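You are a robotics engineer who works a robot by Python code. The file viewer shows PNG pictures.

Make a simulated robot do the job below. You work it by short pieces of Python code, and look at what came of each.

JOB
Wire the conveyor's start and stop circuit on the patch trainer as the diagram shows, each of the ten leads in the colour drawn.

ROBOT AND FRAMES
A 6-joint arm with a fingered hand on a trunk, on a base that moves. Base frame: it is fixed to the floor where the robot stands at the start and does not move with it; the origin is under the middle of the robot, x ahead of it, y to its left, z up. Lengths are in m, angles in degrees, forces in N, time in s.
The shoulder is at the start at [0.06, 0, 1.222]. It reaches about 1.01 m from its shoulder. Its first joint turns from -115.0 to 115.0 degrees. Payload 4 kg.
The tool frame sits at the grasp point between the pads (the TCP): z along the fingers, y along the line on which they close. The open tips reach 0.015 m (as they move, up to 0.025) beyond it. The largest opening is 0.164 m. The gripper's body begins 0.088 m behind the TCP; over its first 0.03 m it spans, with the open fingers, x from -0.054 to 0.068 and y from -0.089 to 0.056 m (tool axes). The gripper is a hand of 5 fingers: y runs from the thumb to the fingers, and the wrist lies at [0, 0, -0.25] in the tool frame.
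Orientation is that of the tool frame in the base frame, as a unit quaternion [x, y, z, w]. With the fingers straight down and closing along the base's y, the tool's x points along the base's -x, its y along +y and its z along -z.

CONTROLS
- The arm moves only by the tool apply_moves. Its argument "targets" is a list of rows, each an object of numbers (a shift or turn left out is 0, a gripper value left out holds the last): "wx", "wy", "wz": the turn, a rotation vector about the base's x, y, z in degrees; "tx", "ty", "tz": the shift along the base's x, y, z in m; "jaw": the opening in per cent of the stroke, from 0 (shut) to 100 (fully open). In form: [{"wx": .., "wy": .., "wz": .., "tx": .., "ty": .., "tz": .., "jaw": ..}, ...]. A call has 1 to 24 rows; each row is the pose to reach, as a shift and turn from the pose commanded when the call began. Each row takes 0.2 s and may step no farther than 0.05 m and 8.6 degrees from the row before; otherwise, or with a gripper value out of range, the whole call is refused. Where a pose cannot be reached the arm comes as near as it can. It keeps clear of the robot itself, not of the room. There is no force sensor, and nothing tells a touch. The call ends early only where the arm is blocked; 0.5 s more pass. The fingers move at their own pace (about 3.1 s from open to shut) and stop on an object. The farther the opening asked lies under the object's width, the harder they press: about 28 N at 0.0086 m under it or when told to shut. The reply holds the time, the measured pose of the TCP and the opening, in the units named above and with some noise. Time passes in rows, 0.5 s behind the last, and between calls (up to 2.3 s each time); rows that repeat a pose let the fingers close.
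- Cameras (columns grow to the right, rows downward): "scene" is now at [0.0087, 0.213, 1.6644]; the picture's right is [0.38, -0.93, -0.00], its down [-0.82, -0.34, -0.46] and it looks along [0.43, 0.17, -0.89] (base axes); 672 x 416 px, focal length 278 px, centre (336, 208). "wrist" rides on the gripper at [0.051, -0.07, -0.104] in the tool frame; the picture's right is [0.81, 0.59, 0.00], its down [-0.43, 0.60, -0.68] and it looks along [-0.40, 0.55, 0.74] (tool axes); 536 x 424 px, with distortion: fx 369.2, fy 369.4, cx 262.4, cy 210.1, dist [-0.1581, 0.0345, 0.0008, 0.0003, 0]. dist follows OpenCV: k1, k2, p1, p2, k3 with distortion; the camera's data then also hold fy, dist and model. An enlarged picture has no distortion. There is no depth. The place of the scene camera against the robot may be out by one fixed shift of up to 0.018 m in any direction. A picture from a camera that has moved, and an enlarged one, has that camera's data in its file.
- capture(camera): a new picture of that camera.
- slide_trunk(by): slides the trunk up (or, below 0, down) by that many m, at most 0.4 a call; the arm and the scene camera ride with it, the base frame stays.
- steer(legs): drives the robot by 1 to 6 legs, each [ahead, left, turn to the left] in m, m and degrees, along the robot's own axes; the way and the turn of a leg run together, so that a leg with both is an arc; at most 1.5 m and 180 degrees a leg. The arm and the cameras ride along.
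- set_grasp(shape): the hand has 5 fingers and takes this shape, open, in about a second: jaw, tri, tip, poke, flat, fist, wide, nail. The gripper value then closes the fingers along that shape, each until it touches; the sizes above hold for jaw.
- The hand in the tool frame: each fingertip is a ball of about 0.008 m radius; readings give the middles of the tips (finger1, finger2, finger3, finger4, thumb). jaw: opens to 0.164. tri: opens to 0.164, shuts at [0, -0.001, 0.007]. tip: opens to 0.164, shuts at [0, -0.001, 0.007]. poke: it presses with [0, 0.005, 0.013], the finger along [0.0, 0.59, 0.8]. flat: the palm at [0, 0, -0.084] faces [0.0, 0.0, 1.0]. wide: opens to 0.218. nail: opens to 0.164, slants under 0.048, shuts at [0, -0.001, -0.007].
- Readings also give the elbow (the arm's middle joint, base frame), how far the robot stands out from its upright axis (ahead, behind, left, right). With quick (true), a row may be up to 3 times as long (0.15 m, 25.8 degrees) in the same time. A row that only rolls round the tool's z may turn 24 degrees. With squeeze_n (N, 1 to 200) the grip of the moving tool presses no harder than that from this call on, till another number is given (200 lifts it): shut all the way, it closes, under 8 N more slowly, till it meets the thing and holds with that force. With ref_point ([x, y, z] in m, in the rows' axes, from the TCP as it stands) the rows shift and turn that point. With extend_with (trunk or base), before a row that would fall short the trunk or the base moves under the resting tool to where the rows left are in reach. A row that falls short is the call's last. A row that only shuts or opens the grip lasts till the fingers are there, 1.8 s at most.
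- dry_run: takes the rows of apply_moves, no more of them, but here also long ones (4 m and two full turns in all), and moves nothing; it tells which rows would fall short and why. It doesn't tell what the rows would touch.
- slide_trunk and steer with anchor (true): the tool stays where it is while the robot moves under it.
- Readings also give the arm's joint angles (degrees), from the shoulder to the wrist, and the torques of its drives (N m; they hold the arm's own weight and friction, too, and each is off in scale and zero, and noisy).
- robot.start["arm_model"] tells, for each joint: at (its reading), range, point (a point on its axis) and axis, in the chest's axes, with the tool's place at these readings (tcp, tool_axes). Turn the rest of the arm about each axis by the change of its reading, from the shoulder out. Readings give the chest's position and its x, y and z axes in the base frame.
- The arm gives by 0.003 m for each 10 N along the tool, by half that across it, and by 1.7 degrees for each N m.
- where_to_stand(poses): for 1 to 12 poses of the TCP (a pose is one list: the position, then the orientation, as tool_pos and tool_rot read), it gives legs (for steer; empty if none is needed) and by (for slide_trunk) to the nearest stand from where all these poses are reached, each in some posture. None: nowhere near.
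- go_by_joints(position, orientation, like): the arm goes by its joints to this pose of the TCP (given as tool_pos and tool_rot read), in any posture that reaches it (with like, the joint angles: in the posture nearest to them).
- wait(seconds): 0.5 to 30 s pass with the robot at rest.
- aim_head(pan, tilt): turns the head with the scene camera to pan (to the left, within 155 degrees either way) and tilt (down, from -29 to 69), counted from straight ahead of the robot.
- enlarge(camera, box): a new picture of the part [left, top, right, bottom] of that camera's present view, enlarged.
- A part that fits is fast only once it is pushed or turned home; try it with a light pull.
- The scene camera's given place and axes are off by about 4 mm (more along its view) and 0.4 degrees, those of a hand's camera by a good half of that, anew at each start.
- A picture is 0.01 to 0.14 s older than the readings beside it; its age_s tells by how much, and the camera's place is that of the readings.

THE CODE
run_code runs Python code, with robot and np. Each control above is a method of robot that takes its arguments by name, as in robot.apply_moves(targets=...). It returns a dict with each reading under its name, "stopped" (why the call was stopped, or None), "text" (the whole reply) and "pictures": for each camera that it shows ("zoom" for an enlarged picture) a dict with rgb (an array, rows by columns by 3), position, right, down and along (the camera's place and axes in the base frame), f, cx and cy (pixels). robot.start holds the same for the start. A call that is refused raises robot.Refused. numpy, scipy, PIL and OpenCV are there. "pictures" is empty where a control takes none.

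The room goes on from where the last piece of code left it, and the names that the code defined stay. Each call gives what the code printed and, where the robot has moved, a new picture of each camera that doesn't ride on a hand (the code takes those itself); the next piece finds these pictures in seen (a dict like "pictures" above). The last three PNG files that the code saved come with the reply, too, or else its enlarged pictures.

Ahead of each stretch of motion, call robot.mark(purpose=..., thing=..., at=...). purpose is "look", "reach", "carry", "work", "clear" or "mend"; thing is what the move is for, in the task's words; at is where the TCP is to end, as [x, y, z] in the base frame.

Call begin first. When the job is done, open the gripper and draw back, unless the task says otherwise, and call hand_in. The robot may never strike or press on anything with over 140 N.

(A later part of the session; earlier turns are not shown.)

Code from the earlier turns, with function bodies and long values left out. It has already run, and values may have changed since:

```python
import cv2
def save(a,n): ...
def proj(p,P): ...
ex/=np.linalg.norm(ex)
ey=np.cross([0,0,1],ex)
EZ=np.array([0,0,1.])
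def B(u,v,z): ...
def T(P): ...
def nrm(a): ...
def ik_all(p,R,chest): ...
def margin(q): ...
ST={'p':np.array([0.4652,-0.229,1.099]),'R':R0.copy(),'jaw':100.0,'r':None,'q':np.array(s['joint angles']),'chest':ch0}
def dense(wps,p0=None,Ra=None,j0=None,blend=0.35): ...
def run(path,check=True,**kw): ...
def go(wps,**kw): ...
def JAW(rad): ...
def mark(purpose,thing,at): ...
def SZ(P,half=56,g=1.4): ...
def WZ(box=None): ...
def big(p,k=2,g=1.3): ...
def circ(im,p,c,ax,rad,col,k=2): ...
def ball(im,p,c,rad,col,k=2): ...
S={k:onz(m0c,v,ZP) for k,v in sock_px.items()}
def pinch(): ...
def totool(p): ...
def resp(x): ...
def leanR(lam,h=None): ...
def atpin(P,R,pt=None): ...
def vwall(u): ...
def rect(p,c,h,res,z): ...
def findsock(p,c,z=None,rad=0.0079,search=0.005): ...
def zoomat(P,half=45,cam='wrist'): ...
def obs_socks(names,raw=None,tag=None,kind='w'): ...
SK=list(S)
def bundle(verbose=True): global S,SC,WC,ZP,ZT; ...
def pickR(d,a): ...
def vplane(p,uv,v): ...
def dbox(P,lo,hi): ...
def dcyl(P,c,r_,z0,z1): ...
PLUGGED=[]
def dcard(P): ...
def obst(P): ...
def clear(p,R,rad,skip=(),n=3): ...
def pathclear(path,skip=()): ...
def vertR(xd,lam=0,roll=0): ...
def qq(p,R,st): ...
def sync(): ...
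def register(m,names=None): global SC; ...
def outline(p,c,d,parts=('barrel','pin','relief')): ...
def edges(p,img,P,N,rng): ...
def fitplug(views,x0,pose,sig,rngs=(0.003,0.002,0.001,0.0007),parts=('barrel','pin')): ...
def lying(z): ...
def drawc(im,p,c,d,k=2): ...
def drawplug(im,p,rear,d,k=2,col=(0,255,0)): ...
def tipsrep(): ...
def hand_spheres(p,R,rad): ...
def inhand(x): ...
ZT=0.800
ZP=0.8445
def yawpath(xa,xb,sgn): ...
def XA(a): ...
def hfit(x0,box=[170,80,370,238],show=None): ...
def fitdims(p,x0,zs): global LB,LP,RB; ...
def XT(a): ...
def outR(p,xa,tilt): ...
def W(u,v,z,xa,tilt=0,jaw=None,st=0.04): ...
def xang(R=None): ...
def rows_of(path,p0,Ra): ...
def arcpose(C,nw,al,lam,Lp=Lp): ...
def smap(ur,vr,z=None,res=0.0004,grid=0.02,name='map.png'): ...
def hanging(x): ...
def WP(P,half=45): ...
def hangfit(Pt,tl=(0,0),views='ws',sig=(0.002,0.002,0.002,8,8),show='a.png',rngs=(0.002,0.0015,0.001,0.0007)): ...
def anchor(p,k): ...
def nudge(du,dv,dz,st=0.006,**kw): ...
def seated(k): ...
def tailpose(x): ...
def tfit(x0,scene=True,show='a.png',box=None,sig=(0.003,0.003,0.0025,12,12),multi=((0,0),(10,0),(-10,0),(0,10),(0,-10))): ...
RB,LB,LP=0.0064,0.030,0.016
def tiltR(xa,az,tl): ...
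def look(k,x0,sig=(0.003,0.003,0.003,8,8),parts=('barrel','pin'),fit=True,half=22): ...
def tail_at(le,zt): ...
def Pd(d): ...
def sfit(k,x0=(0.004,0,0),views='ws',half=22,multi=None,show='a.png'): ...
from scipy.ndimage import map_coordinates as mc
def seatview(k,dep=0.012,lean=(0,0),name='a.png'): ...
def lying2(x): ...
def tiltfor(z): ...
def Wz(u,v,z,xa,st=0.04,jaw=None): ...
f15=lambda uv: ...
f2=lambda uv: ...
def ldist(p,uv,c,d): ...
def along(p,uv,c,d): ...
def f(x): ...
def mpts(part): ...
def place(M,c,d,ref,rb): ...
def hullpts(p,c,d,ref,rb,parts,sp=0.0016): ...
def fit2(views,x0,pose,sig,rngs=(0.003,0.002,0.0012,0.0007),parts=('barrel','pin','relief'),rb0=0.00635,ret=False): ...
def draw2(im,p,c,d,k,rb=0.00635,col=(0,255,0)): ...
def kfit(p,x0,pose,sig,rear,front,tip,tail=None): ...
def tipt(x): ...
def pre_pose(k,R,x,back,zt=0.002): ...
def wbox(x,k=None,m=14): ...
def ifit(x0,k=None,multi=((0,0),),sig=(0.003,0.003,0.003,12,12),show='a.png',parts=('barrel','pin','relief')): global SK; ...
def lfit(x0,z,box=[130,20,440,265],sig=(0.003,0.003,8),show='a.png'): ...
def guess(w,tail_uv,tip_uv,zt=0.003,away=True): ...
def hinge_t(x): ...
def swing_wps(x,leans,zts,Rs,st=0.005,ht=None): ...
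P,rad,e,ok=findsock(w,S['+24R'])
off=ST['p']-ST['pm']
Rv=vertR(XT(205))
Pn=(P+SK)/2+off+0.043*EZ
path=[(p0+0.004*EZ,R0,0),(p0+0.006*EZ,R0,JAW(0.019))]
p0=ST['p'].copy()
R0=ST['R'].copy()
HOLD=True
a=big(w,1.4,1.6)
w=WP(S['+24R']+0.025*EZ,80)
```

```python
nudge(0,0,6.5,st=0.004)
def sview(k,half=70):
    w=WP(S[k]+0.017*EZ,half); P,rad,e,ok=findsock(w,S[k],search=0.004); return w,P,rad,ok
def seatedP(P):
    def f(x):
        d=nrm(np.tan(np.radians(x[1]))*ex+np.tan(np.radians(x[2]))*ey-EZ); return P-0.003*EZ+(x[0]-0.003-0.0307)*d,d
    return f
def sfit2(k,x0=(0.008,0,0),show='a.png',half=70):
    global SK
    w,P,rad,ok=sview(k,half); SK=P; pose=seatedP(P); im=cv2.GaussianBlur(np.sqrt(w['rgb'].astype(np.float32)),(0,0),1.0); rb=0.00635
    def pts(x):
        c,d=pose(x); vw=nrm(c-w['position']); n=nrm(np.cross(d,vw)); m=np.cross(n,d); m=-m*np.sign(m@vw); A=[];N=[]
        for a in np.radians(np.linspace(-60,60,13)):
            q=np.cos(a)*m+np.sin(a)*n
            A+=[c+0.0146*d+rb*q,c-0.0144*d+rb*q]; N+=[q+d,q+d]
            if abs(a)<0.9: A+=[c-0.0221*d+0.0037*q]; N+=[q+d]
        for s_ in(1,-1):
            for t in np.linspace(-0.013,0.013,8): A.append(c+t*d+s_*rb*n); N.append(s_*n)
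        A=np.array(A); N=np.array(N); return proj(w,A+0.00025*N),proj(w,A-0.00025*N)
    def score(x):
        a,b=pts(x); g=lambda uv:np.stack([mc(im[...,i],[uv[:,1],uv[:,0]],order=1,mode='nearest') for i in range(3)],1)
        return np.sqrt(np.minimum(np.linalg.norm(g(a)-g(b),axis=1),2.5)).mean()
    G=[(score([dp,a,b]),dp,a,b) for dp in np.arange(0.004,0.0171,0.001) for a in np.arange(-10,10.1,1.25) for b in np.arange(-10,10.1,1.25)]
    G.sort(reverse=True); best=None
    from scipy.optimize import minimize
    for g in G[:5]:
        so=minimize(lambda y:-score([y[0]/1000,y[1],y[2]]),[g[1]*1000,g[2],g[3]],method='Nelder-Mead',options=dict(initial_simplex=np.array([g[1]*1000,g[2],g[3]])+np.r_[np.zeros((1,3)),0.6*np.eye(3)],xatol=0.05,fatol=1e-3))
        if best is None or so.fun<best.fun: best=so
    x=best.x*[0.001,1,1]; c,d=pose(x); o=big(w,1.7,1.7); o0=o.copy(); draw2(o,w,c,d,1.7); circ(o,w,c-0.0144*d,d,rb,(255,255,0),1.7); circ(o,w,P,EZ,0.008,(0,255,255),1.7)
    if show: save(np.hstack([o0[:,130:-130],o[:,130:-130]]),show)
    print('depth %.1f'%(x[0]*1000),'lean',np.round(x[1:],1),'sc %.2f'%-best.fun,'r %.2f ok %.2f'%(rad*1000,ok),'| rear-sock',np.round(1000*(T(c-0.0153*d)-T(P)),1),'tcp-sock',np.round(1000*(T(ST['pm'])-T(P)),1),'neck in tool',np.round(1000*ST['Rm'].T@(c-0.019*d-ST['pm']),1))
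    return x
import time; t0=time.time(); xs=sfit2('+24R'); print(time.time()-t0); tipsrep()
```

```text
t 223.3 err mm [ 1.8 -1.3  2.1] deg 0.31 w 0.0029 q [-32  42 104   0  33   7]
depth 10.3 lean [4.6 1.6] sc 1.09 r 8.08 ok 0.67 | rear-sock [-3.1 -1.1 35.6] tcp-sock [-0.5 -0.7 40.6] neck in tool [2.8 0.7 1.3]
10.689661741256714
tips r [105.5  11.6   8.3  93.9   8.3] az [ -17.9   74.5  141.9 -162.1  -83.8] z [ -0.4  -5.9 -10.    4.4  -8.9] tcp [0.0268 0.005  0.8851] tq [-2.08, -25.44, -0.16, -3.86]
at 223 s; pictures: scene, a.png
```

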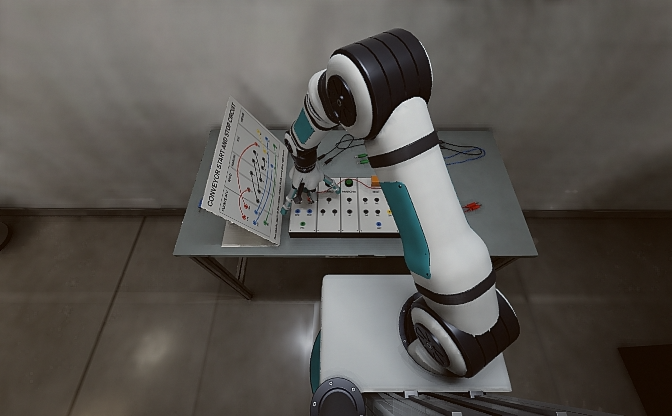

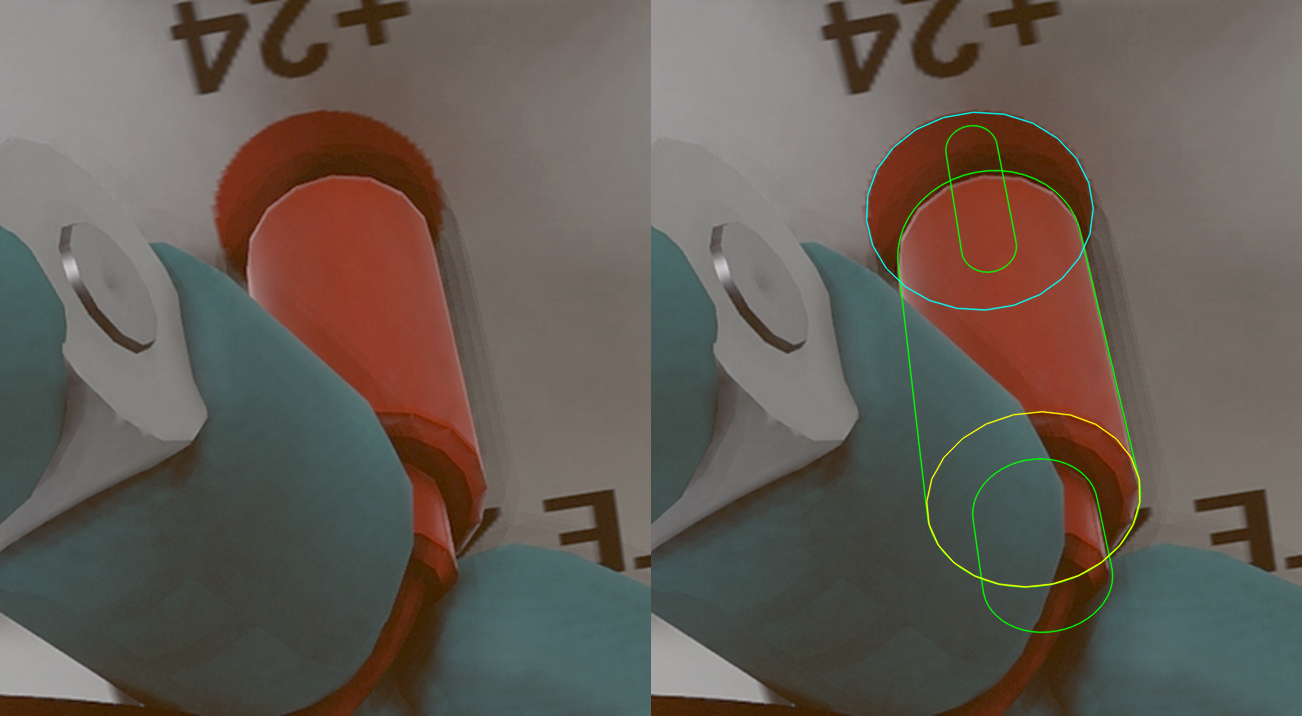

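```python
go([(ST['p']+0.001*(3.2*ex+1.4*ey+1*EZ),ST['R'],None,0.002),(ST['p']+0.001*(3.2*ex+1.4*ey-6*EZ),ST['R'],None,0.003)])
xs=sfit2('+24R'); tipsrep()
```

```text
t 224.6 err mm [ 1.  -0.8  4.8] deg 0.31 w 0.0027 q [-32  43 104   0  33   7]
depth 14.7 lean [ 2.3 -0.1] sc 1.16 r 8.13 ok 0.64 | rear-sock [-1.4  0.  31.3] tcp-sock [ 0.8 -0.2 37.3] neck in tool [2.1 1.2 2.3]
tips r [105.5  11.6   8.3  93.9   8.3] az [ -17.9   74.5  141.9 -162.1  -83.8] z [ -0.4  -5.9 -10.    4.4  -8.9] tcp [0.0291 0.0069 0.8818] tq [-1.04, -24.32, -0.22, -4.3]
at 225 s; pictures: scene, a.png
```

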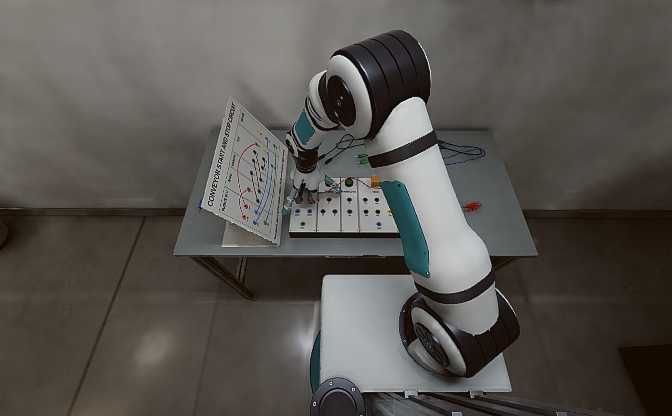

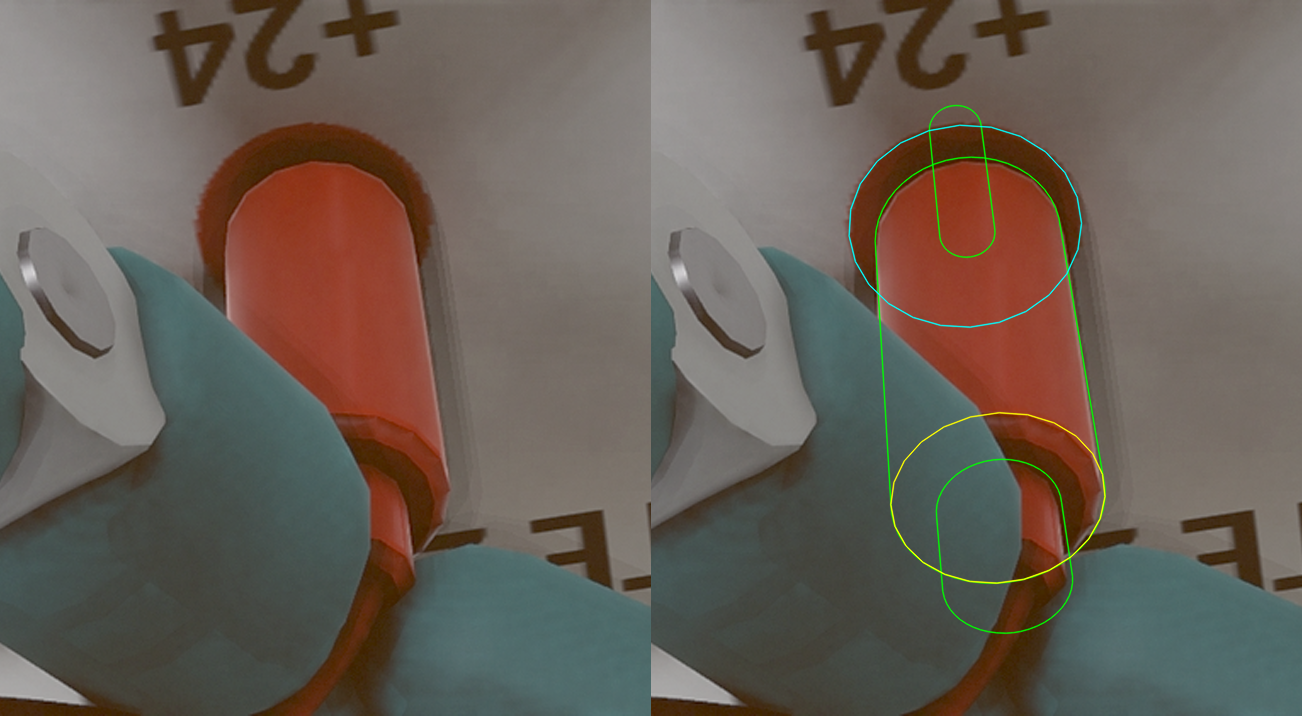

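```python
nudge(1.2,0,-3.5,st=0.003)
xs=sfit2('+24R'); tipsrep()
```

```text
t 225.2 err mm [0.2 0.4 5.6] deg 0.31 w 0.0031 q [-32  43 104   0  32   7]
depth 15.5 lean [1.4 1.4] sc 1.15 r 8.13 ok 0.67 | rear-sock [-0.8 -0.8 30.5] tcp-sock [ 3.   2.4 34.6] neck in tool [ 4.9 -1.4  0.4]
tips r [105.5  11.6   8.3  93.9   8.3] az [ -17.9   74.5  141.9 -162.1  -83.8] z [ -0.4  -5.9 -10.    4.4  -8.9] tcp [0.0295 0.0082 0.8791] tq [0.04, -19.15, -0.32, -2.48]
at 225 s; pictures: scene, a.png
```

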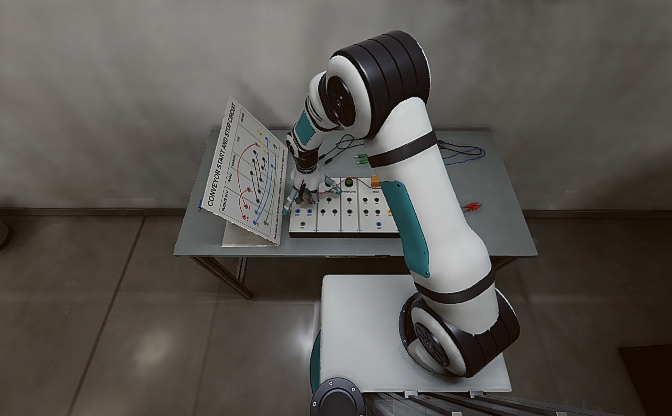

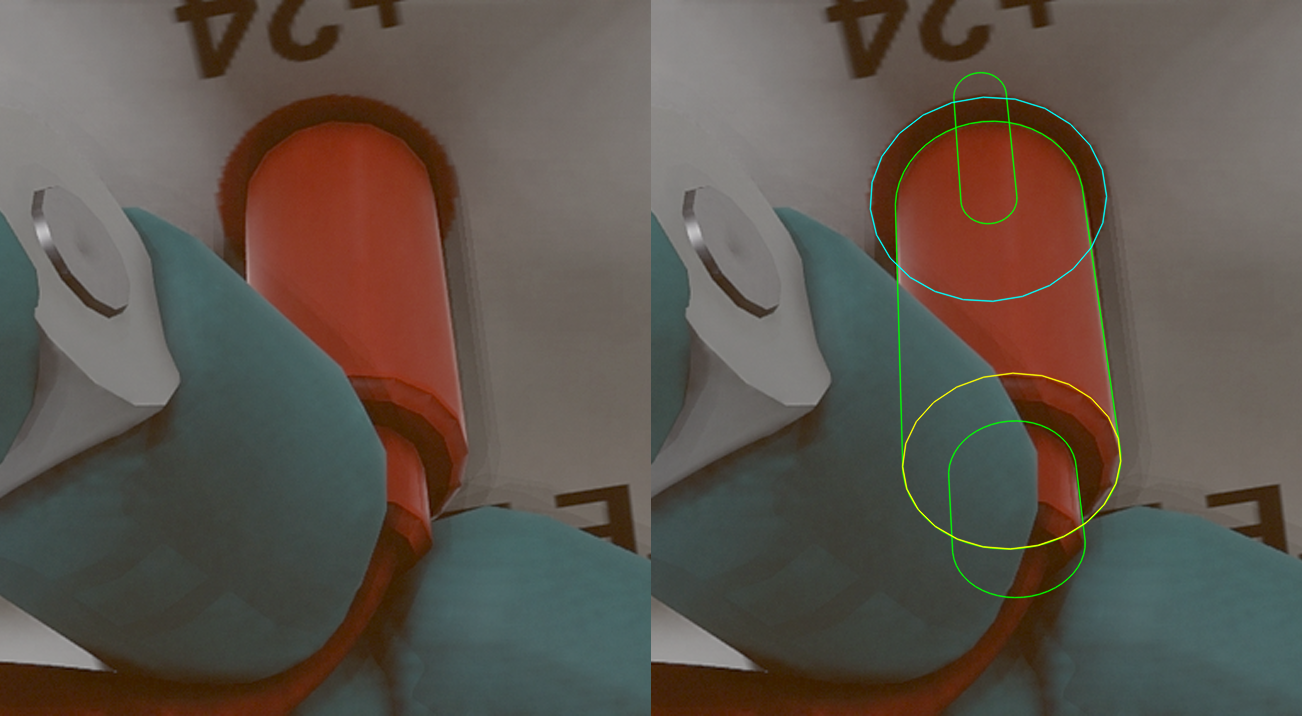

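```python
PLUGGED.append('+24R')
print([j['range'] for j in robot.start['arm_model']['joints']] if 'joints' in robot.start['arm_model'] else robot.start['arm_model'])
print({k:v for k,v in ST['r'].items() if 'stand' in k or 'out' in k or 'ahead' in k})
def obst(P):
    o={'bench':dbox(P,(-0.42,-0.18,0.74),(0.785,0.385,ZT)),'box':dbox(P,(-0.037,-0.118,ZT),(0.402,0.101,ZP)),'relay':dbox(P,(0.24,0.061,ZP),(0.277,0.088,ZP+0.031)),
       'motor':dcyl(P,(0.3625,0.0757),0.019,ZP,ZP+0.023),'shaft':dcyl(P,(0.3625,0.0757),0.003,ZP,ZP+0.033),'paro':dcyl(P,(0.093,0.074),0.016,ZP,ZP+0.015),'marcha':dcyl(P,(0.163,0.074),0.016,ZP,ZP+0.015),
       'wall':0.39-P[:,1],'card':dcard(P)}
    for k in PLUGGED: o['plug '+k]=np.minimum(dcyl(P,T(S[k])[:2],0.0065,ZP,ZP+0.0305),dcyl(P,T(S[k])[:2],0.0038,ZP,ZP+0.038))
    return o
XN=np.array([0.013,-0.005,0.008,28,-28]); NECK=np.array([0.003,0.0003,0])
def ins_poses(k,x,xa,tl=16,xa2=None):
    xa2=xa if xa2 is None else xa2; az=x[4]; R=tiltR(xa,az,tl); c,d=tailpose(x); dw=R@d; h=-nrm(dw*[1,1,0]); le0=np.degrees(np.arccos(-dw[2])); ht=hinge_t(x); o=[]
    for f in(0,0.33,0.67,1):
        le=le0*(1-f); R=tiltR(xa,az,tl+(7-tl)*f); u=np.sin(np.radians(le))*h+np.cos(np.radians(le))*EZ; zt=0.001-0.0065*f
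        o.append((S[k]+0.0443*u+zt*EZ-R@ht,R,0.008,True,(S[k]+(zt*EZ),u)))
    R=vertR(XT(xa2))
    for z,rad,hold in((0.043,0.019,False),(0.034,0.009,True),(0.034,0.009,False),(0.038,0.019,False)): o.append((S[k]+z*EZ-R@NECK,R,rad,hold,None))
    return o
def ins_clear(k,x,xa,tl=16,xa2=None):
    global HOLD
    h0=HOLD; res=[]; mg=999
    for i,(p,R,rad,hold,pl) in enumerate(ins_poses(k,x,xa,tl,xa2)):
        HOLD=hold; res+=[(c[0],c[1],c[2],i) for c in clear(p,R,rad,n=2)]
        if pl is not None:
            P=np.array([T(pl[0]+t*pl[1]) for t in np.linspace(0.016,0.05,6)])
            for n,dd in obst(P).items():
                if n not in('box','bench'): res.append((round(float(dd.min()-0.0064),4),n,'plugbody',i))
        so=ik_all(p,R,ST['chest']); mg=min(mg,max([margin(q) for q in so]+[-99]))
    HOLD=h0; return sorted(res)[0],round(mg)
def scan(k,x=XN,step=15,tl=16):
    for xa in range(0,360,step):
        c,mg=ins_clear(k,x,xa,tl)
        if c[0]>0.002: print(k,'xa',xa,'plug dir',round(xa-x[4])%360,c,'margin',mg)
scan('PER',step=30)
```

```text
{'at': [29.61, 12.75, 0.0, 113.46, -0.01, 53.79, -119.61], 'range': [[-112.0, 112.0], [-18.0, 155.0], [0.0, 0.0], [2.0, 147.0], [-164.0, 164.0], [-81.0, 81.0], [-172.0, 172.0]], 'point': [[0.0589, -0.0001, -0.0996], [0.0588, -0.0001, 0.0004], [0.079, -0.0117, 0.1036], [0.1592, -0.0574, 0.3359], [0.27, -0.1203, 0.2911], [0.463, -0.2299, 0.1288], [0.4631, -0.2299, 0.0588]], 'axis': [[0.001, 0.0001, -1.0], [0.494, 0.8694, 0.0006], [0.0, 0.0, 0.0], [0.494, 0.8694, 0.0006], [0.7021, -0.3985, -0.5901], [0.494, 0.8695, 0.0005], [0.001, 0.0, -1.0]], 'slides': [False, False, False, False, False, False, False], 'tcp': [0.4632, -0.2299, -0.1212], 'tool_axes': [[-1.0, -0.0001, -0.001], [-0.0001, 1.0, 0.0], [0.001, 0.0, -1.0]]}
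{"joints allow a turn about the tool's z of": [160.0, -180.0], 'stands out': [0.57, 0.347, 0.365, 0.308]}
PER xa 0 plug dir 28 (0.0095, 'box', 'tip-18', 0) margin 1
PER xa 30 plug dir 58 (0.0093, 'box', 'tip-18', 0) margin 12
PER xa 60 plug dir 88 (0.0093, 'box', 'tip-18', 0) margin 11
PER xa 90 plug dir 118 (0.0093, 'box', 'tip-18', 0) margin 11
PER xa 120 plug dir 148 (0.0093, 'box', 'tip-18', 0) margin 11
PER xa 150 plug dir 178 (0.0093, 'box', 'tip-18', 0) margin 11
PER xa 180 plug dir 208 (0.0093, 'box', 'tip-18', 0) margin 10
PER xa 210 plug dir 238 (0.0093, 'box', 'tip-18', 0) margin 9
PER xa 240 plug dir 268 (0.0105, 'box', 'tip-18', 0) margin 9
PER xa 270 plug dir 298 (0.0117, 'box', 'tip-18', 0) margin 10
PER xa 300 plug dir 328 (0.0094, 'box', 'tip-18', 0) margin 11
PER xa 330 plug dir 358 (0.0043, 'plug 23', 'tip198', 6) margin 4
at 225 s; pictures: none, as the robot has not moved
```

```python
def scenefit(x0,z=ZT+RB,show=None):
    s=SZ(B(x0[0],x0[1],z),14); x,sc,rb=fit2([s],x0,lying(z),(0.005,0.005,10),rngs=(0.006,0.004,0.002,0.0012,0.0008)); print('scene',np.round(x,4),'sc %.2f'%sc)
    if show: im=big(s,1.5,1.6); draw2(im,s,*lying(z)(x),1.5); save(im,show)
    return x
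HOOK=0.025
def hookpt(x,zs,hook=None): return B(x[0],x[1],zs+0.003)-(0.0153+(HOOK if hook is None else hook))*XT(x[2])
def release_path(rad=0.02,up=0.055):
    p0=ST['p'].copy(); R0=ST['R'].copy(); un=max(0,ST['pm'][2]-p0[2])
    return [(p0+un*EZ,R0,0),(p0+(un+0.002)*EZ,R0,JAW(0.016)),(p0+(un+0.005)*EZ,R0,JAW(rad))]
def chain(pre,wps): return pre+dense(wps,p0=pre[-1][0],Ra=pre[-1][1],j0=pre[-1][2])
xg=scenefit([0.2186,0.2336,190],show='s.png')
Hh=hookpt(xg,ZT); Rg=vertR(XT(xg[2])); HOLD=False
pre=release_path(); p0=pre[-1][0]
mark('clear','red plug in the right +24 socket',p0+0.05*EZ)
run(chain(pre,[(p0+0.02*EZ,ST['R'],None,0.012),(p0+0.055*EZ,ST['R'],None,0.025)]))
s=SZ(S['+24R']+0.02*EZ,30); save(big(s,1.5,1.5),'b.png')
w=WZ(); save(big(w,2,1.4),'w.png')
```

```text
scene [  0.2181   0.2332 194.306 ] sc 0.47
t 227.1 err mm [ 0.9 -2.3  0. ] deg 0.31 w 0.0245 q [-32  36 106   0  38   7]
at 227 s; pictures: scene, s.png, b.png, w.png
```

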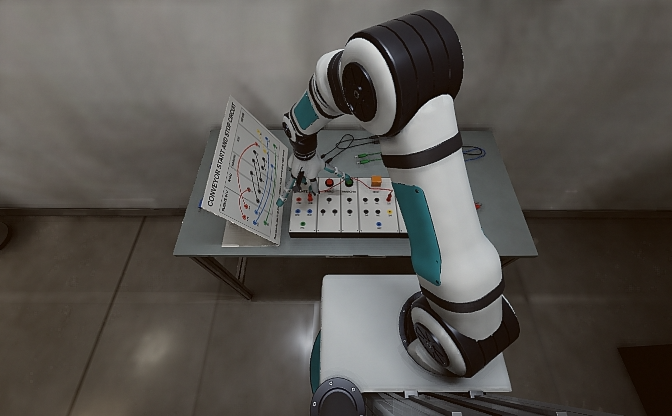

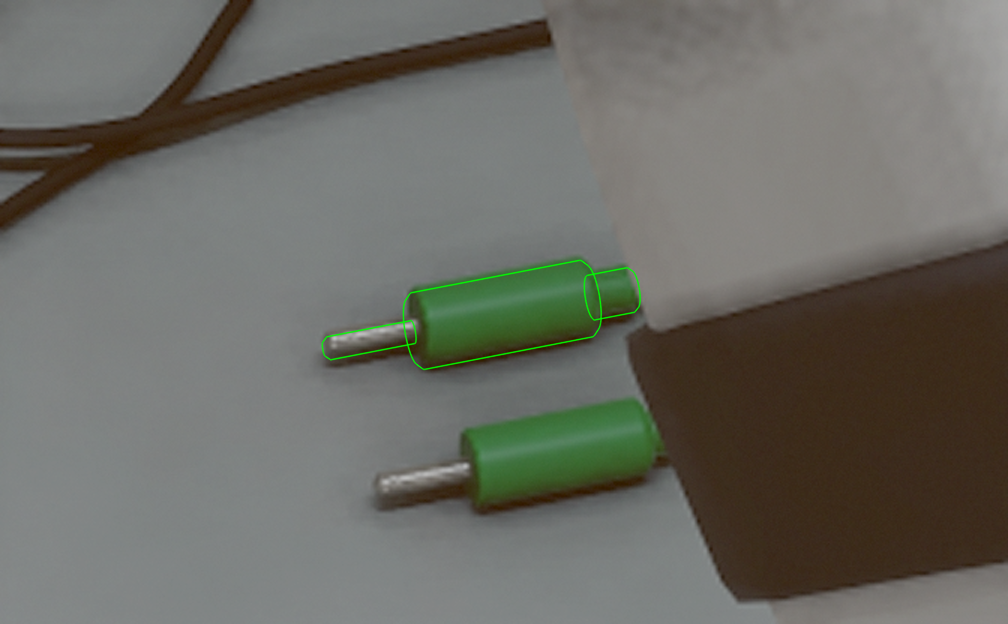

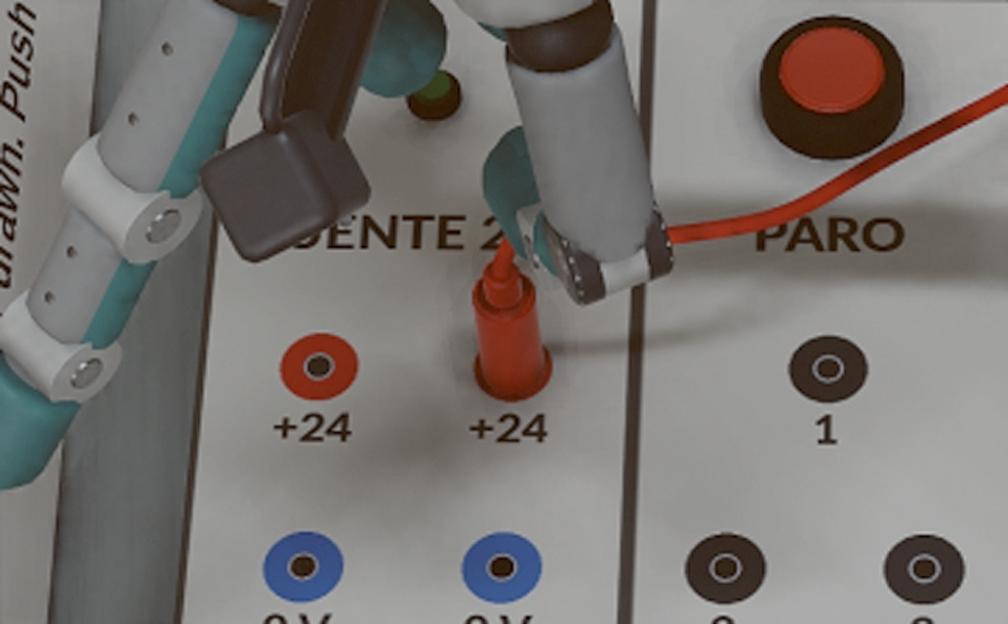

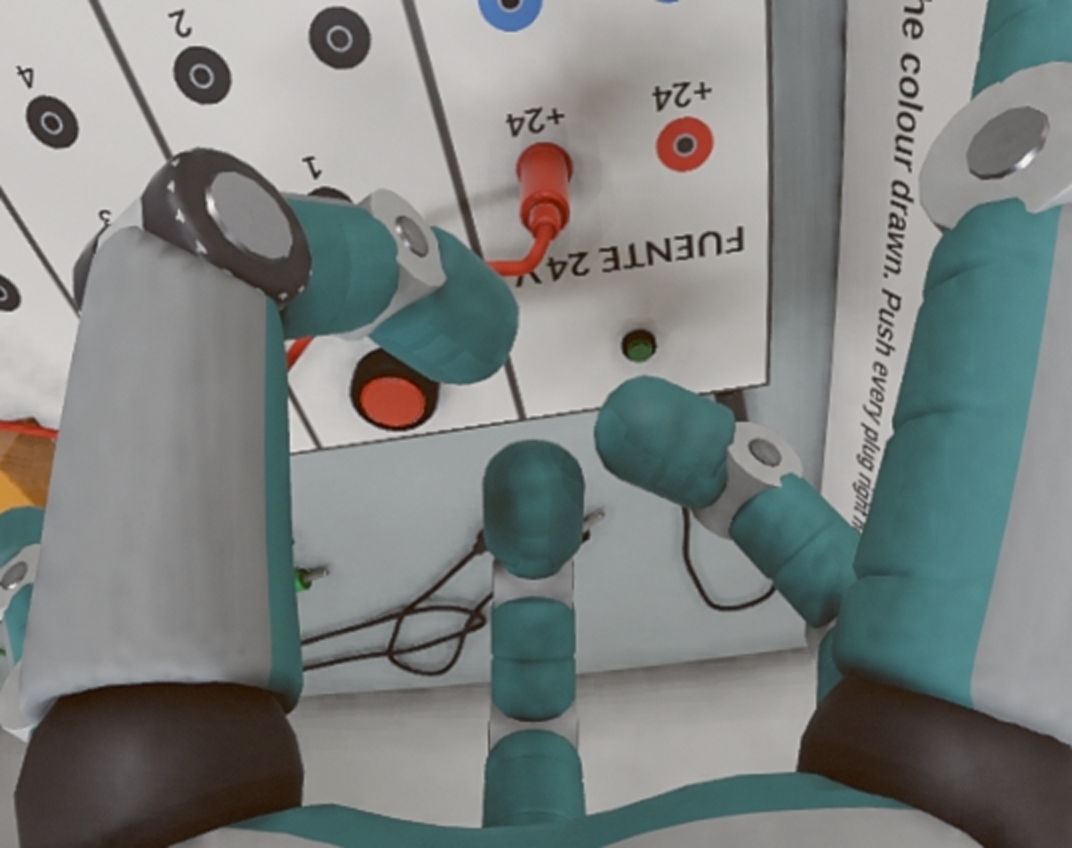

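```python
def hover(x,zs,thing,via=(),h=0.014,xa=None,rad=0.017,tilt=0):
    global HOLD,HP,HR
    HOLD=False; HP=hookpt(x,zs); HR=outR(HP,x[2] if xa is None else xa,tilt)
    path=dense(list(via)+[(HP+0.06*EZ,HR,JAW(rad),0.04),(HP+h*EZ,HR,None,0.018)]); pc=pathclear(path)
    print(len(path),pc,clear(HP,HR,rad,skip=('bench',) if zs<0.81 else('box',)))
    if pc[0][0][0]<0.002: raise RuntimeError('tight')
    mark('reach',thing,HP); run(path)
def hlook(x,zs,hook=None,show='a.png'):
    z=zs+RB; w=WP(B(x[0],x[1],z)-0.016*XT(x[2]),150)
    best=max([fit2([w],np.array(x)+np.r_[dd*np.array([np.cos(np.radians(x[2])),np.sin(np.radians(x[2]))]),0],lying(z),(0.004,0.004,8),rngs=(0.004,0.003,0.002,0.0012,0.0007,0.0005)) for dd in(-0.002,0,0.002)],key=lambda r:r[1])
    x,sc,rb=best; c,d=lying(z)(x); Hq=hookpt(x,zs,hook)
    im=big(w,2,1.6); draw2(im,w,c,d,2,rb); ball(im,w,Hq,0.001,(255,255,0)); ball(im,w,c-0.036*d-0.002*EZ,0.0007,(0,255,255))
    if show: save(im,show)
    print('plug',np.round(x,4),'sc %.2f'%sc,'hook in tool',np.round(1000*ST['Rm'].T@(Hq-ST['pm']),1)); globals()['WL']=w
    return x,Hq
hover(xg,ZT,'green lead, first plug',via=[W(0.17,0.19,0.93,198,0,JAW(0.017),0.045)])
xg,Hq=hlook(xg,ZT)
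```

```text
11 [((0.002, 'bench', 'tip54'), 10), ((0.0196, 'bench', 'tip54'), 9)] [(0.0657, 'relay', 'cam'), (0.0706, 'box', 'tip-18'), (0.081, 'wall', 'f126')]
t 229.9 err mm [-0.1 -1.7  0.1] deg 0.14 w 0.0184 q [ -4  70  60   0  49 -10]
plug [  0.2192   0.2347 193.5014] sc 0.47 hook in tool [-2.   2.3 14.1]
at 230 s; pictures: scene, a.png
```

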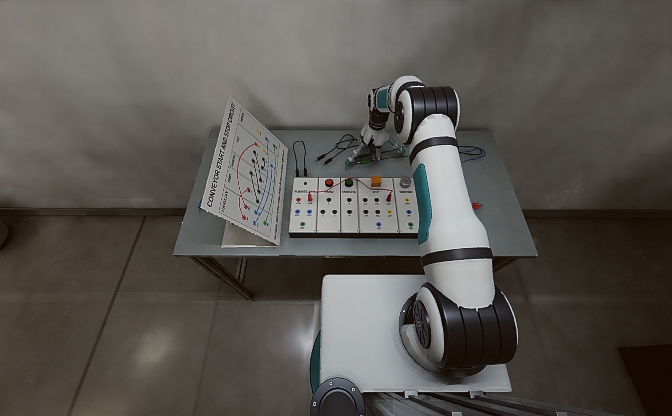

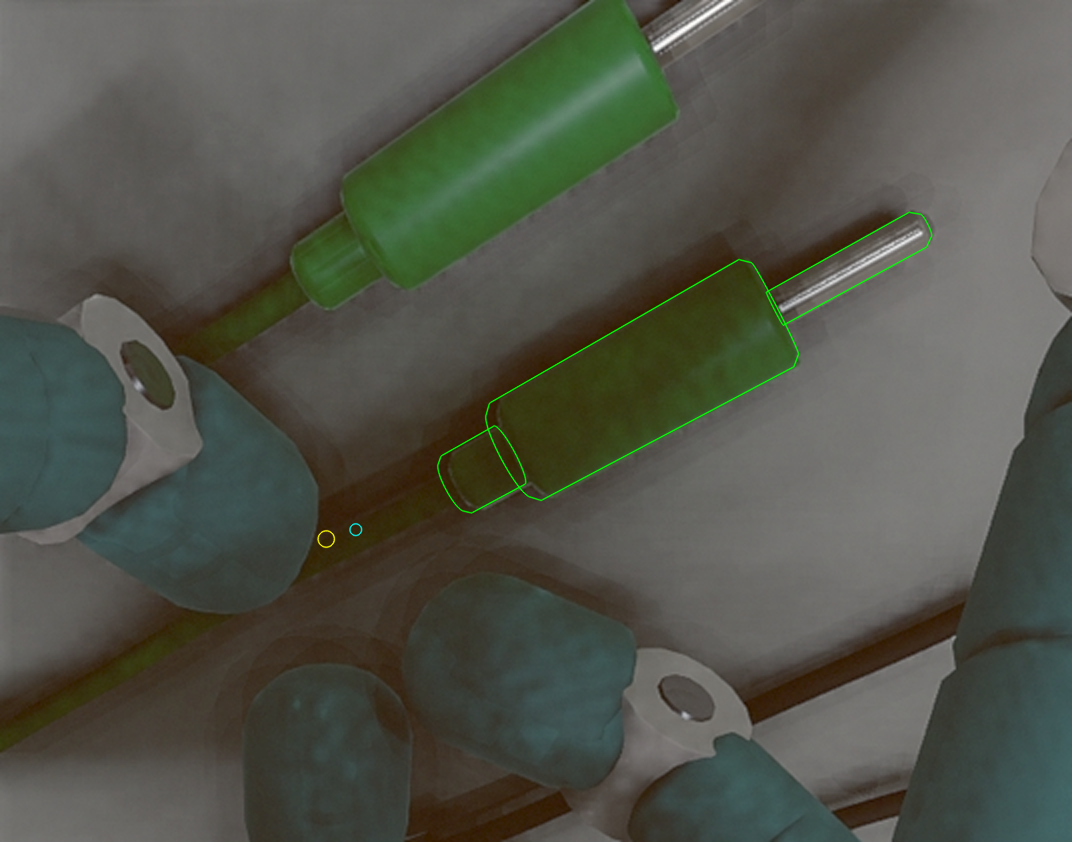

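```python
def grab(Hq,thing,dest,dy=0.0,dz=-0.0005,wps=None):
    global HOLD
    R0=ST['R'].copy(); off=ST['p']-ST['pm']; off[2]=0; p0=Hq+off+R0@np.array([0,dy,0])+dz*EZ
    run(dense([(p0+0.005*EZ,R0,None,0.008),(p0,R0,None,0.005)])+[(p0,R0,0)],squeeze_n=5); HOLD=True; tipsrep()
    mark('carry',thing,dest)
    go([(p0+0.012*EZ,R0,0,0.006),(p0+0.04*EZ,R0,0,0.016)]+list(wps or []))
Hq=hookpt(xg,ZT,0.0265)
grab(Hq,'green lead, first plug',S['PER']+0.06*EZ,dy=0.001,dz=-0.001,wps=[W(0.275,0.215,0.915,193,0,0,0.03)])
def eye(name='w.png'):
    w=WZ(); save(big(w,2,1.6),name); return totool(w)
w=eye()
xt=ifit(XN,multi=((0,0),(15,0),(0,12),(15,-15),(-12,12)),sig=(0.004,0.004,0.004,15,15))
```

```text
t 232.2 err mm [0.8 0.9 2.2] deg 0.18 w 0.0 q [ -3  73  58   0  50 -11]
tips r [117.    6.5   7.8 118.1   9.6] az [ -18.2   34.4  137.1 -162.2  -85.8] z [ -9.2  -4.2  -4.1 -10.7  -4.8] tcp [0.2605 0.248  0.8042] tq [-0.01, -36.0, -0.42, -7.25]
t 234.4 err mm [ 3.1 -1.8  0.4] deg 0.23 w 0.0 q [ -2  55  74   0  51 -10]
tail [19.8 -4.8 10.8] droop,az [ 38.9 -11.4] sc 0.46 rb 6.46 lean 51.0 dir -155
at 235 s; pictures: scene, w.png, a.png
```

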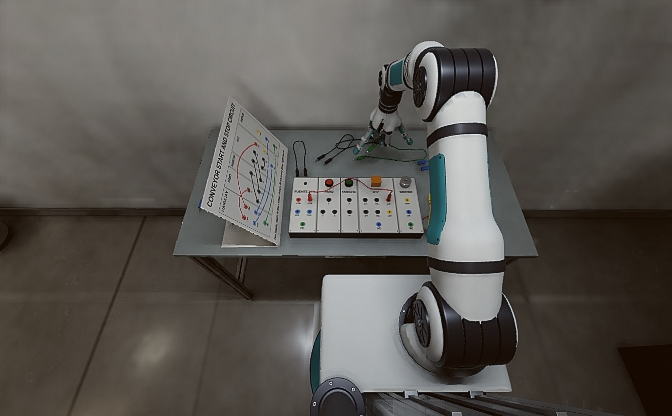

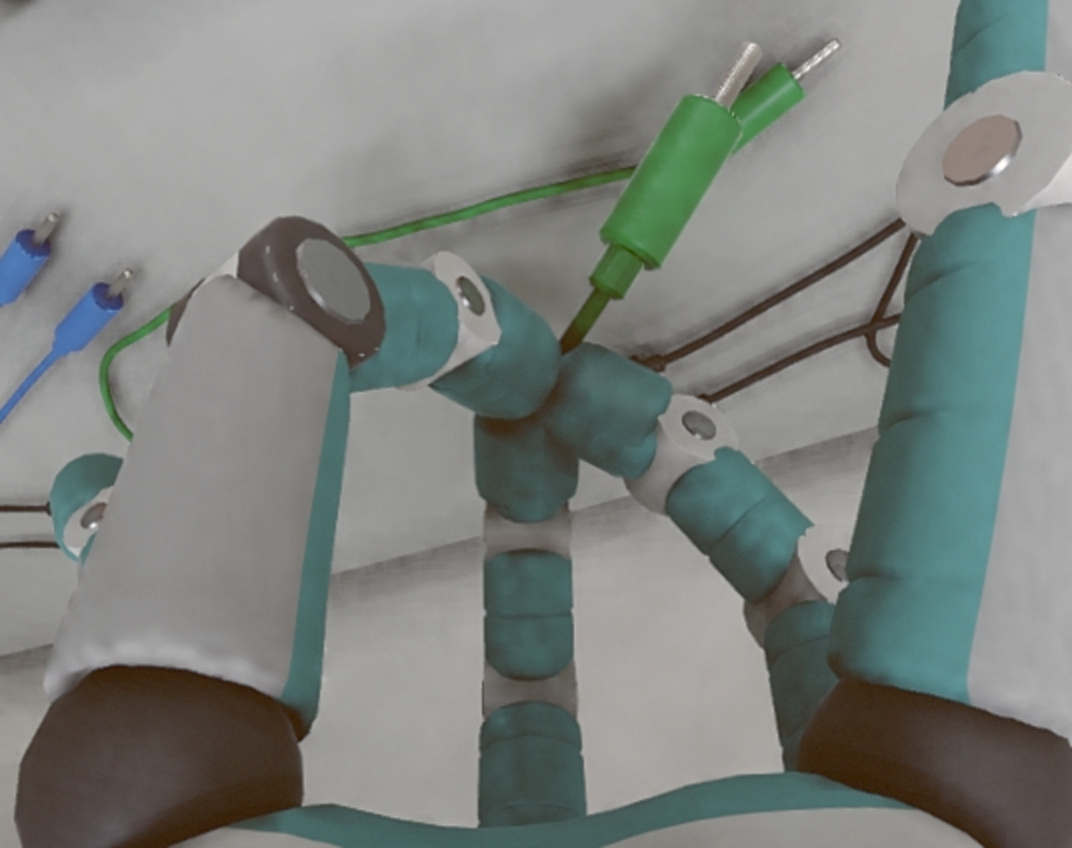

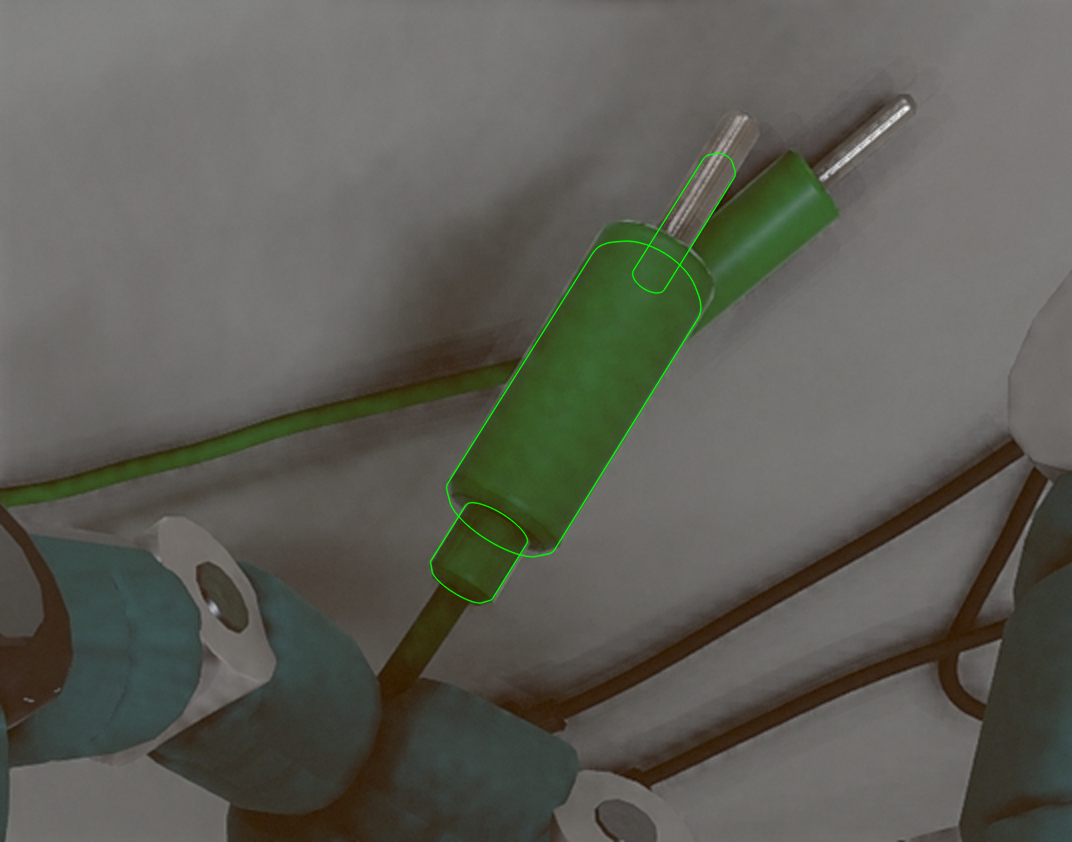

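```python
def kinit(w,tail,tip,k=None):
    best=None
    for zt in(0.002,0.007,0.012):
        g=guess(w,f2(tail),f2(tip),zt); wz=totool(WZ(wbox(g)))
        r=fit2([wz],g,tailpose,(0.004,0.004,0.004,12,12),rngs=(0.0015,0.001,0.0007,0.0005)); print(np.round(1000*r[0][:3],1),np.round(r[0][3:],1),'%.3f'%r[1])
        if best is None or r[1]>best[1]: best=r
    return best[0]
def ifit(x0,k=None,multi=((0,0),),sig=(0.003,0.003,0.003,12,12),show='a.png',parts=('barrel','pin','relief'),shifts=(0,0.002,-0.002),rngs=(0.003,0.002,0.0012,0.0007,0.0005)):
    """plug in hand from the wrist camera; with k also the socket in the tool frame"""
    global SK,WL,HIT,TIPS
    w=WZ(wbox(x0,k)); wt=totool(w); best=None; WL=w
    for a,b in multi:
      for sh in shifts:
        xi=np.array(x0,float); xi[3]+=a; xi[4]+=b; xi[:3]+=sh*tailpose(xi)[1]
        r=fit2([wt],xi,tailpose,sig,rngs=rngs,parts=parts)
        if best is None or r[1]>best[1]: best=r
    x,sc,rb=best; c,d=tailpose(x); im=big(w,2,1.6); draw2(im,wt,c,d,2,rb); dw=ST['Rm']@d
    print('tail',np.round(1000*x[:3],1),'droop,az',np.round(x[3:],1),'sc %.2f rb %.2f'%(sc,rb*1000),'lean %.1f dir %.0f'%(np.degrees(np.arccos(-dw[2])),np.degrees(np.arctan2(dw@ey,dw@ex))))
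    if k:
        P,rad,e,ok=findsock(w,S[k]); SK=P; circ(im,w,P,EZ,0.008,(0,255,255),2); tw=ST['pm']+ST['Rm']@tipt(x); o=np.array(w['position']); hit=o+(tw-o)*(ZP+0.0015-o[2])/(tw-o)[2]; HIT=hit; TIPS=tw
        print(' sock off',np.round(1000*(T(P)-T(S[k]))[:2],1),'r %.2f ok %.2f'%(rad*1000,ok),'| tip-sock',np.round(1000*(T(tw)-T(P)),1),'ray hit-sock',np.round(1000*(T(hit)-T(P))[:2],1),'tcp-sock',np.round(1000*(T(ST['pm'])-T(P)),1))
    if show: save(im,show)
    return x
xt=kinit(w,(606,287),(751,46)); xt=ifit(xt,shifts=(0,),rngs=(0.001,0.0007,0.0005))
scan('PER',xt,step=30)
```

```text
[19.9 -5.1 10. ] [ 32.4 -15.7] 0.502
[19.8 -5.1 10. ] [ 32.2 -15.7] 0.491
[19.6 -4.6 10.8] [ 31.2 -16.3] 0.513
tail [19.6 -4.5 11. ] droop,az [ 31.1 -16.4] sc 0.51 rb 6.37 lean 58.8 dir -150
PER xa 0 plug dir 16 (0.0155, 'box', 'tip-18', 0) margin 1
PER xa 30 plug dir 46 (0.0155, 'box', 'tip-18', 0) margin 11
PER xa 60 plug dir 76 (0.0155, 'box', 'tip-18', 0) margin 11
PER xa 90 plug dir 106 (0.0155, 'box', 'tip-18', 0) margin 11
PER xa 120 plug dir 136 (0.015, 'plug 23', 'tip-18', 6) margin 11
PER xa 150 plug dir 166 (0.0155, 'box', 'tip-18', 0) margin 11
PER xa 180 plug dir 196 (0.0155, 'box', 'tip-18', 0) margin 10
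PER xa 210 plug dir 226 (0.0155, 'box', 'tip-18', 0) margin 9
PER xa 240 plug dir 256 (0.0161, 'box', 'tip-18', 0) margin 9
PER xa 270 plug dir 286 (0.0157, 'box', 'tip-18', 0) margin 9
PER xa 300 plug dir 316 (0.0155, 'box', 'tip-18', 0) margin 10
PER xa 330 plug dir 346 (0.0043, 'plug 23', 'tip198', 6) margin 6
at 235 s; pictures: a.png
```

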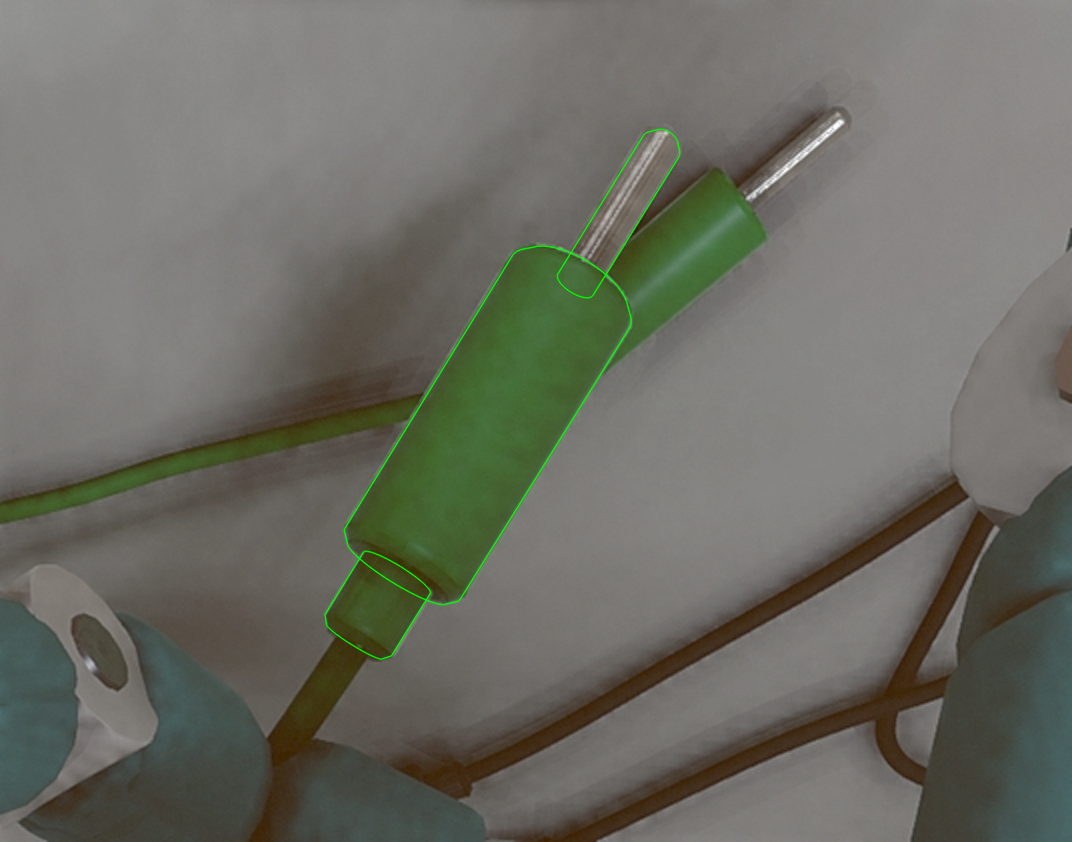

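```python
def plugclear(path,x):
    c,d=tailpose(x); o=[]
    for i,(p,R,_) in enumerate(path):
        P=np.array([T(p+R@(c+t*d)) for t in(-0.012,0,0.012,0.029)]); r=np.array([0.0064,0.0064,0.0064,0.002])
        o.append(min((round(float((dd-r).min()),4),n,i) for n,dd in obst(P).items()))
    return sorted(o)[:2]
def to_pre(k,x,xa,tl,via,thing,back=0.012):
    global XA,TL
    XA,TL=xa,tl; R1=tiltR(xa,x[4],tl); P1=pre_pose(k,R1,x,back)
    path=dense(list(via)+[(P1+0.035*EZ,tiltR(xa,x[4],tl*0.8),0,0.035),(P1,R1,0,0.014)]); pc=pathclear(path); gc=plugclear(path,x)
    print(len(path),'pre',np.round(T(P1),3),pc,gc,ins_clear(k,x,xa,tl))
    if pc[0][0][0]<0.002 or gc[0][0]<0.002: raise RuntimeError('tight')
    mark('carry',thing,P1); run(path)
to_pre('PER',xt,205,19,[W(0.34,0.17,0.96,196,0,0,0.04),W(0.43,0.06,0.97,200,0,0,0.045)],'green lead, first plug')
xt=ifit(xt,'PER',multi=((0,0),(5,0),(-5,0)))
```

```text
12 pre [ 0.401 -0.061  0.914] [((0.025, 'box', 'tip-18'), 11), ((0.0407, 'box', 'tip-18'), 10)] [(0.0105, 'box', 11), (0.0252, 'box', 10)] ((0.0135, 'box', 'tip-18', 0), 7)
t 237.7 err mm [ 0.5 -0.3  2.2] deg 0.29 w 0.0 q [  6  22 141 -80  13  48]
tail [16.6 -3.9 11.8] droop,az [ 29.7 -16.3] sc 0.56 rb 6.45 lean 41.5 dir -139
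 sock off [ 0.7 -0.8] r 8.06 ok 0.85 | tip-sock [ 1.4 -4.1 15.9] ray hit-sock [1.5 4.2] tcp-sock [37.3 25.9 71.5]
at 238 s; pictures: scene, a.png
```

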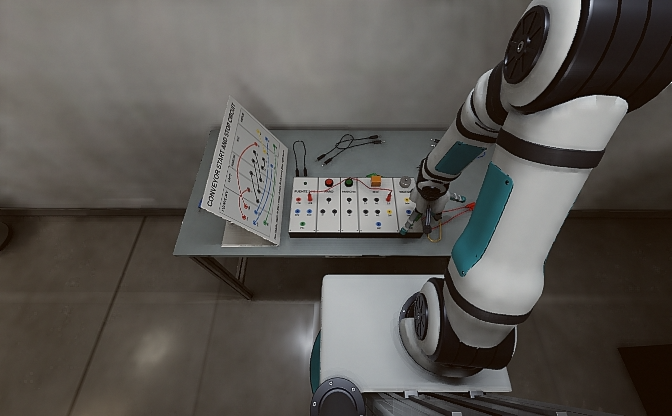

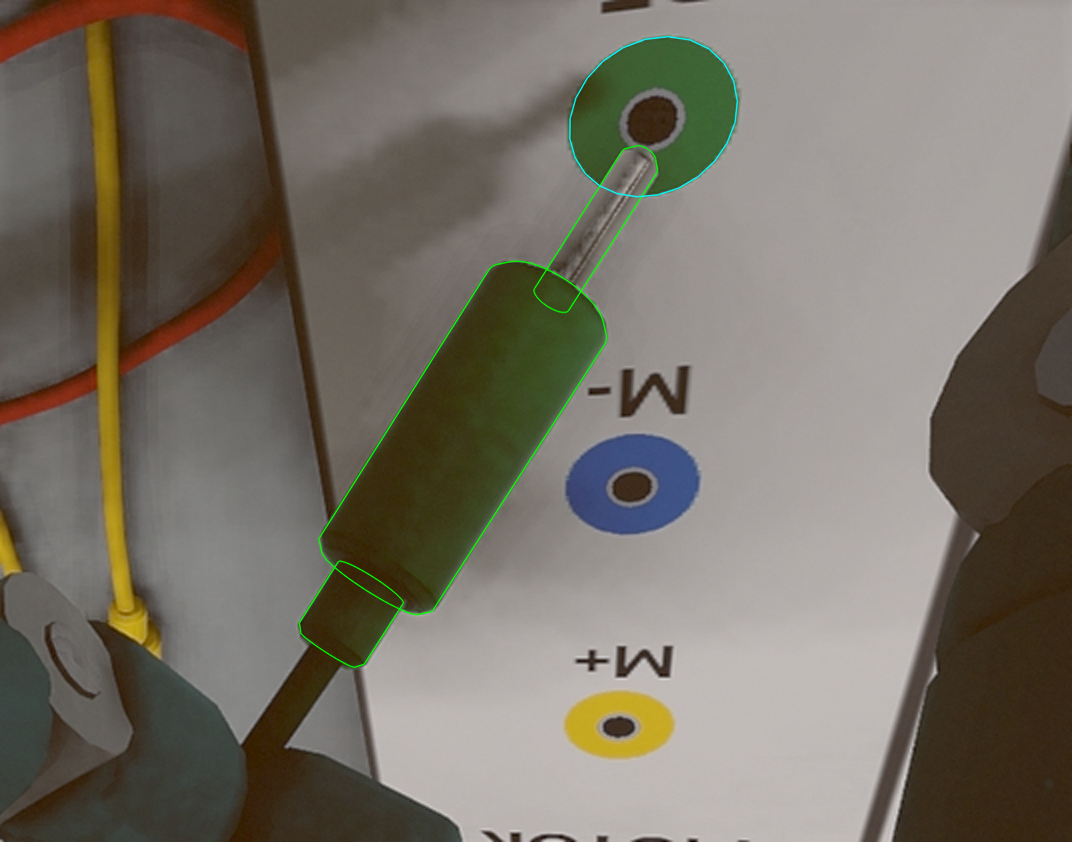

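```python
def tip_in(k,thing,extra=0.0015,short=0.0):
    o=np.array(WL['position']); r=nrm(TIPS-o); dw=ST['Rm']@tailpose(xt)[1]; h=nrm(dw*[1,1,0])
    dp=SK+0.0015*EZ-TIPS+extra*r-short*h; p1=ST['p']+dp; print('move',np.round(1000*(T(p1)-T(ST['p'])),1))
    mark('work',thing,p1); go([(p1-0.004*r,ST['R'],None,0.007),(p1,ST['R'],None,0.004)])
tip_in('PER','green plug into the right PE socket')
xt=ifit(xt,'PER',multi=((0,0),(-5,0)))
```

```text
move [ -1.4   4.8 -15.7]
t 238.6 err mm [1.6 0.5 0.5] deg 0.30 w 0.0 q [  6  26 140 -90  13  58]
tail [19.6 -4.9 10.1] droop,az [ 30.5 -14.9] sc 0.56 rb 6.30 lean 40.6 dir -141
 sock off [-1.8 -0.9] r 8.03 ok 0.85 | tip-sock [ 0.8  0.4 -1.4] ray hit-sock [ 0.8 -1.2] tcp-sock [39.5 31.6 54.1]
at 240 s; pictures: scene, a.png
```

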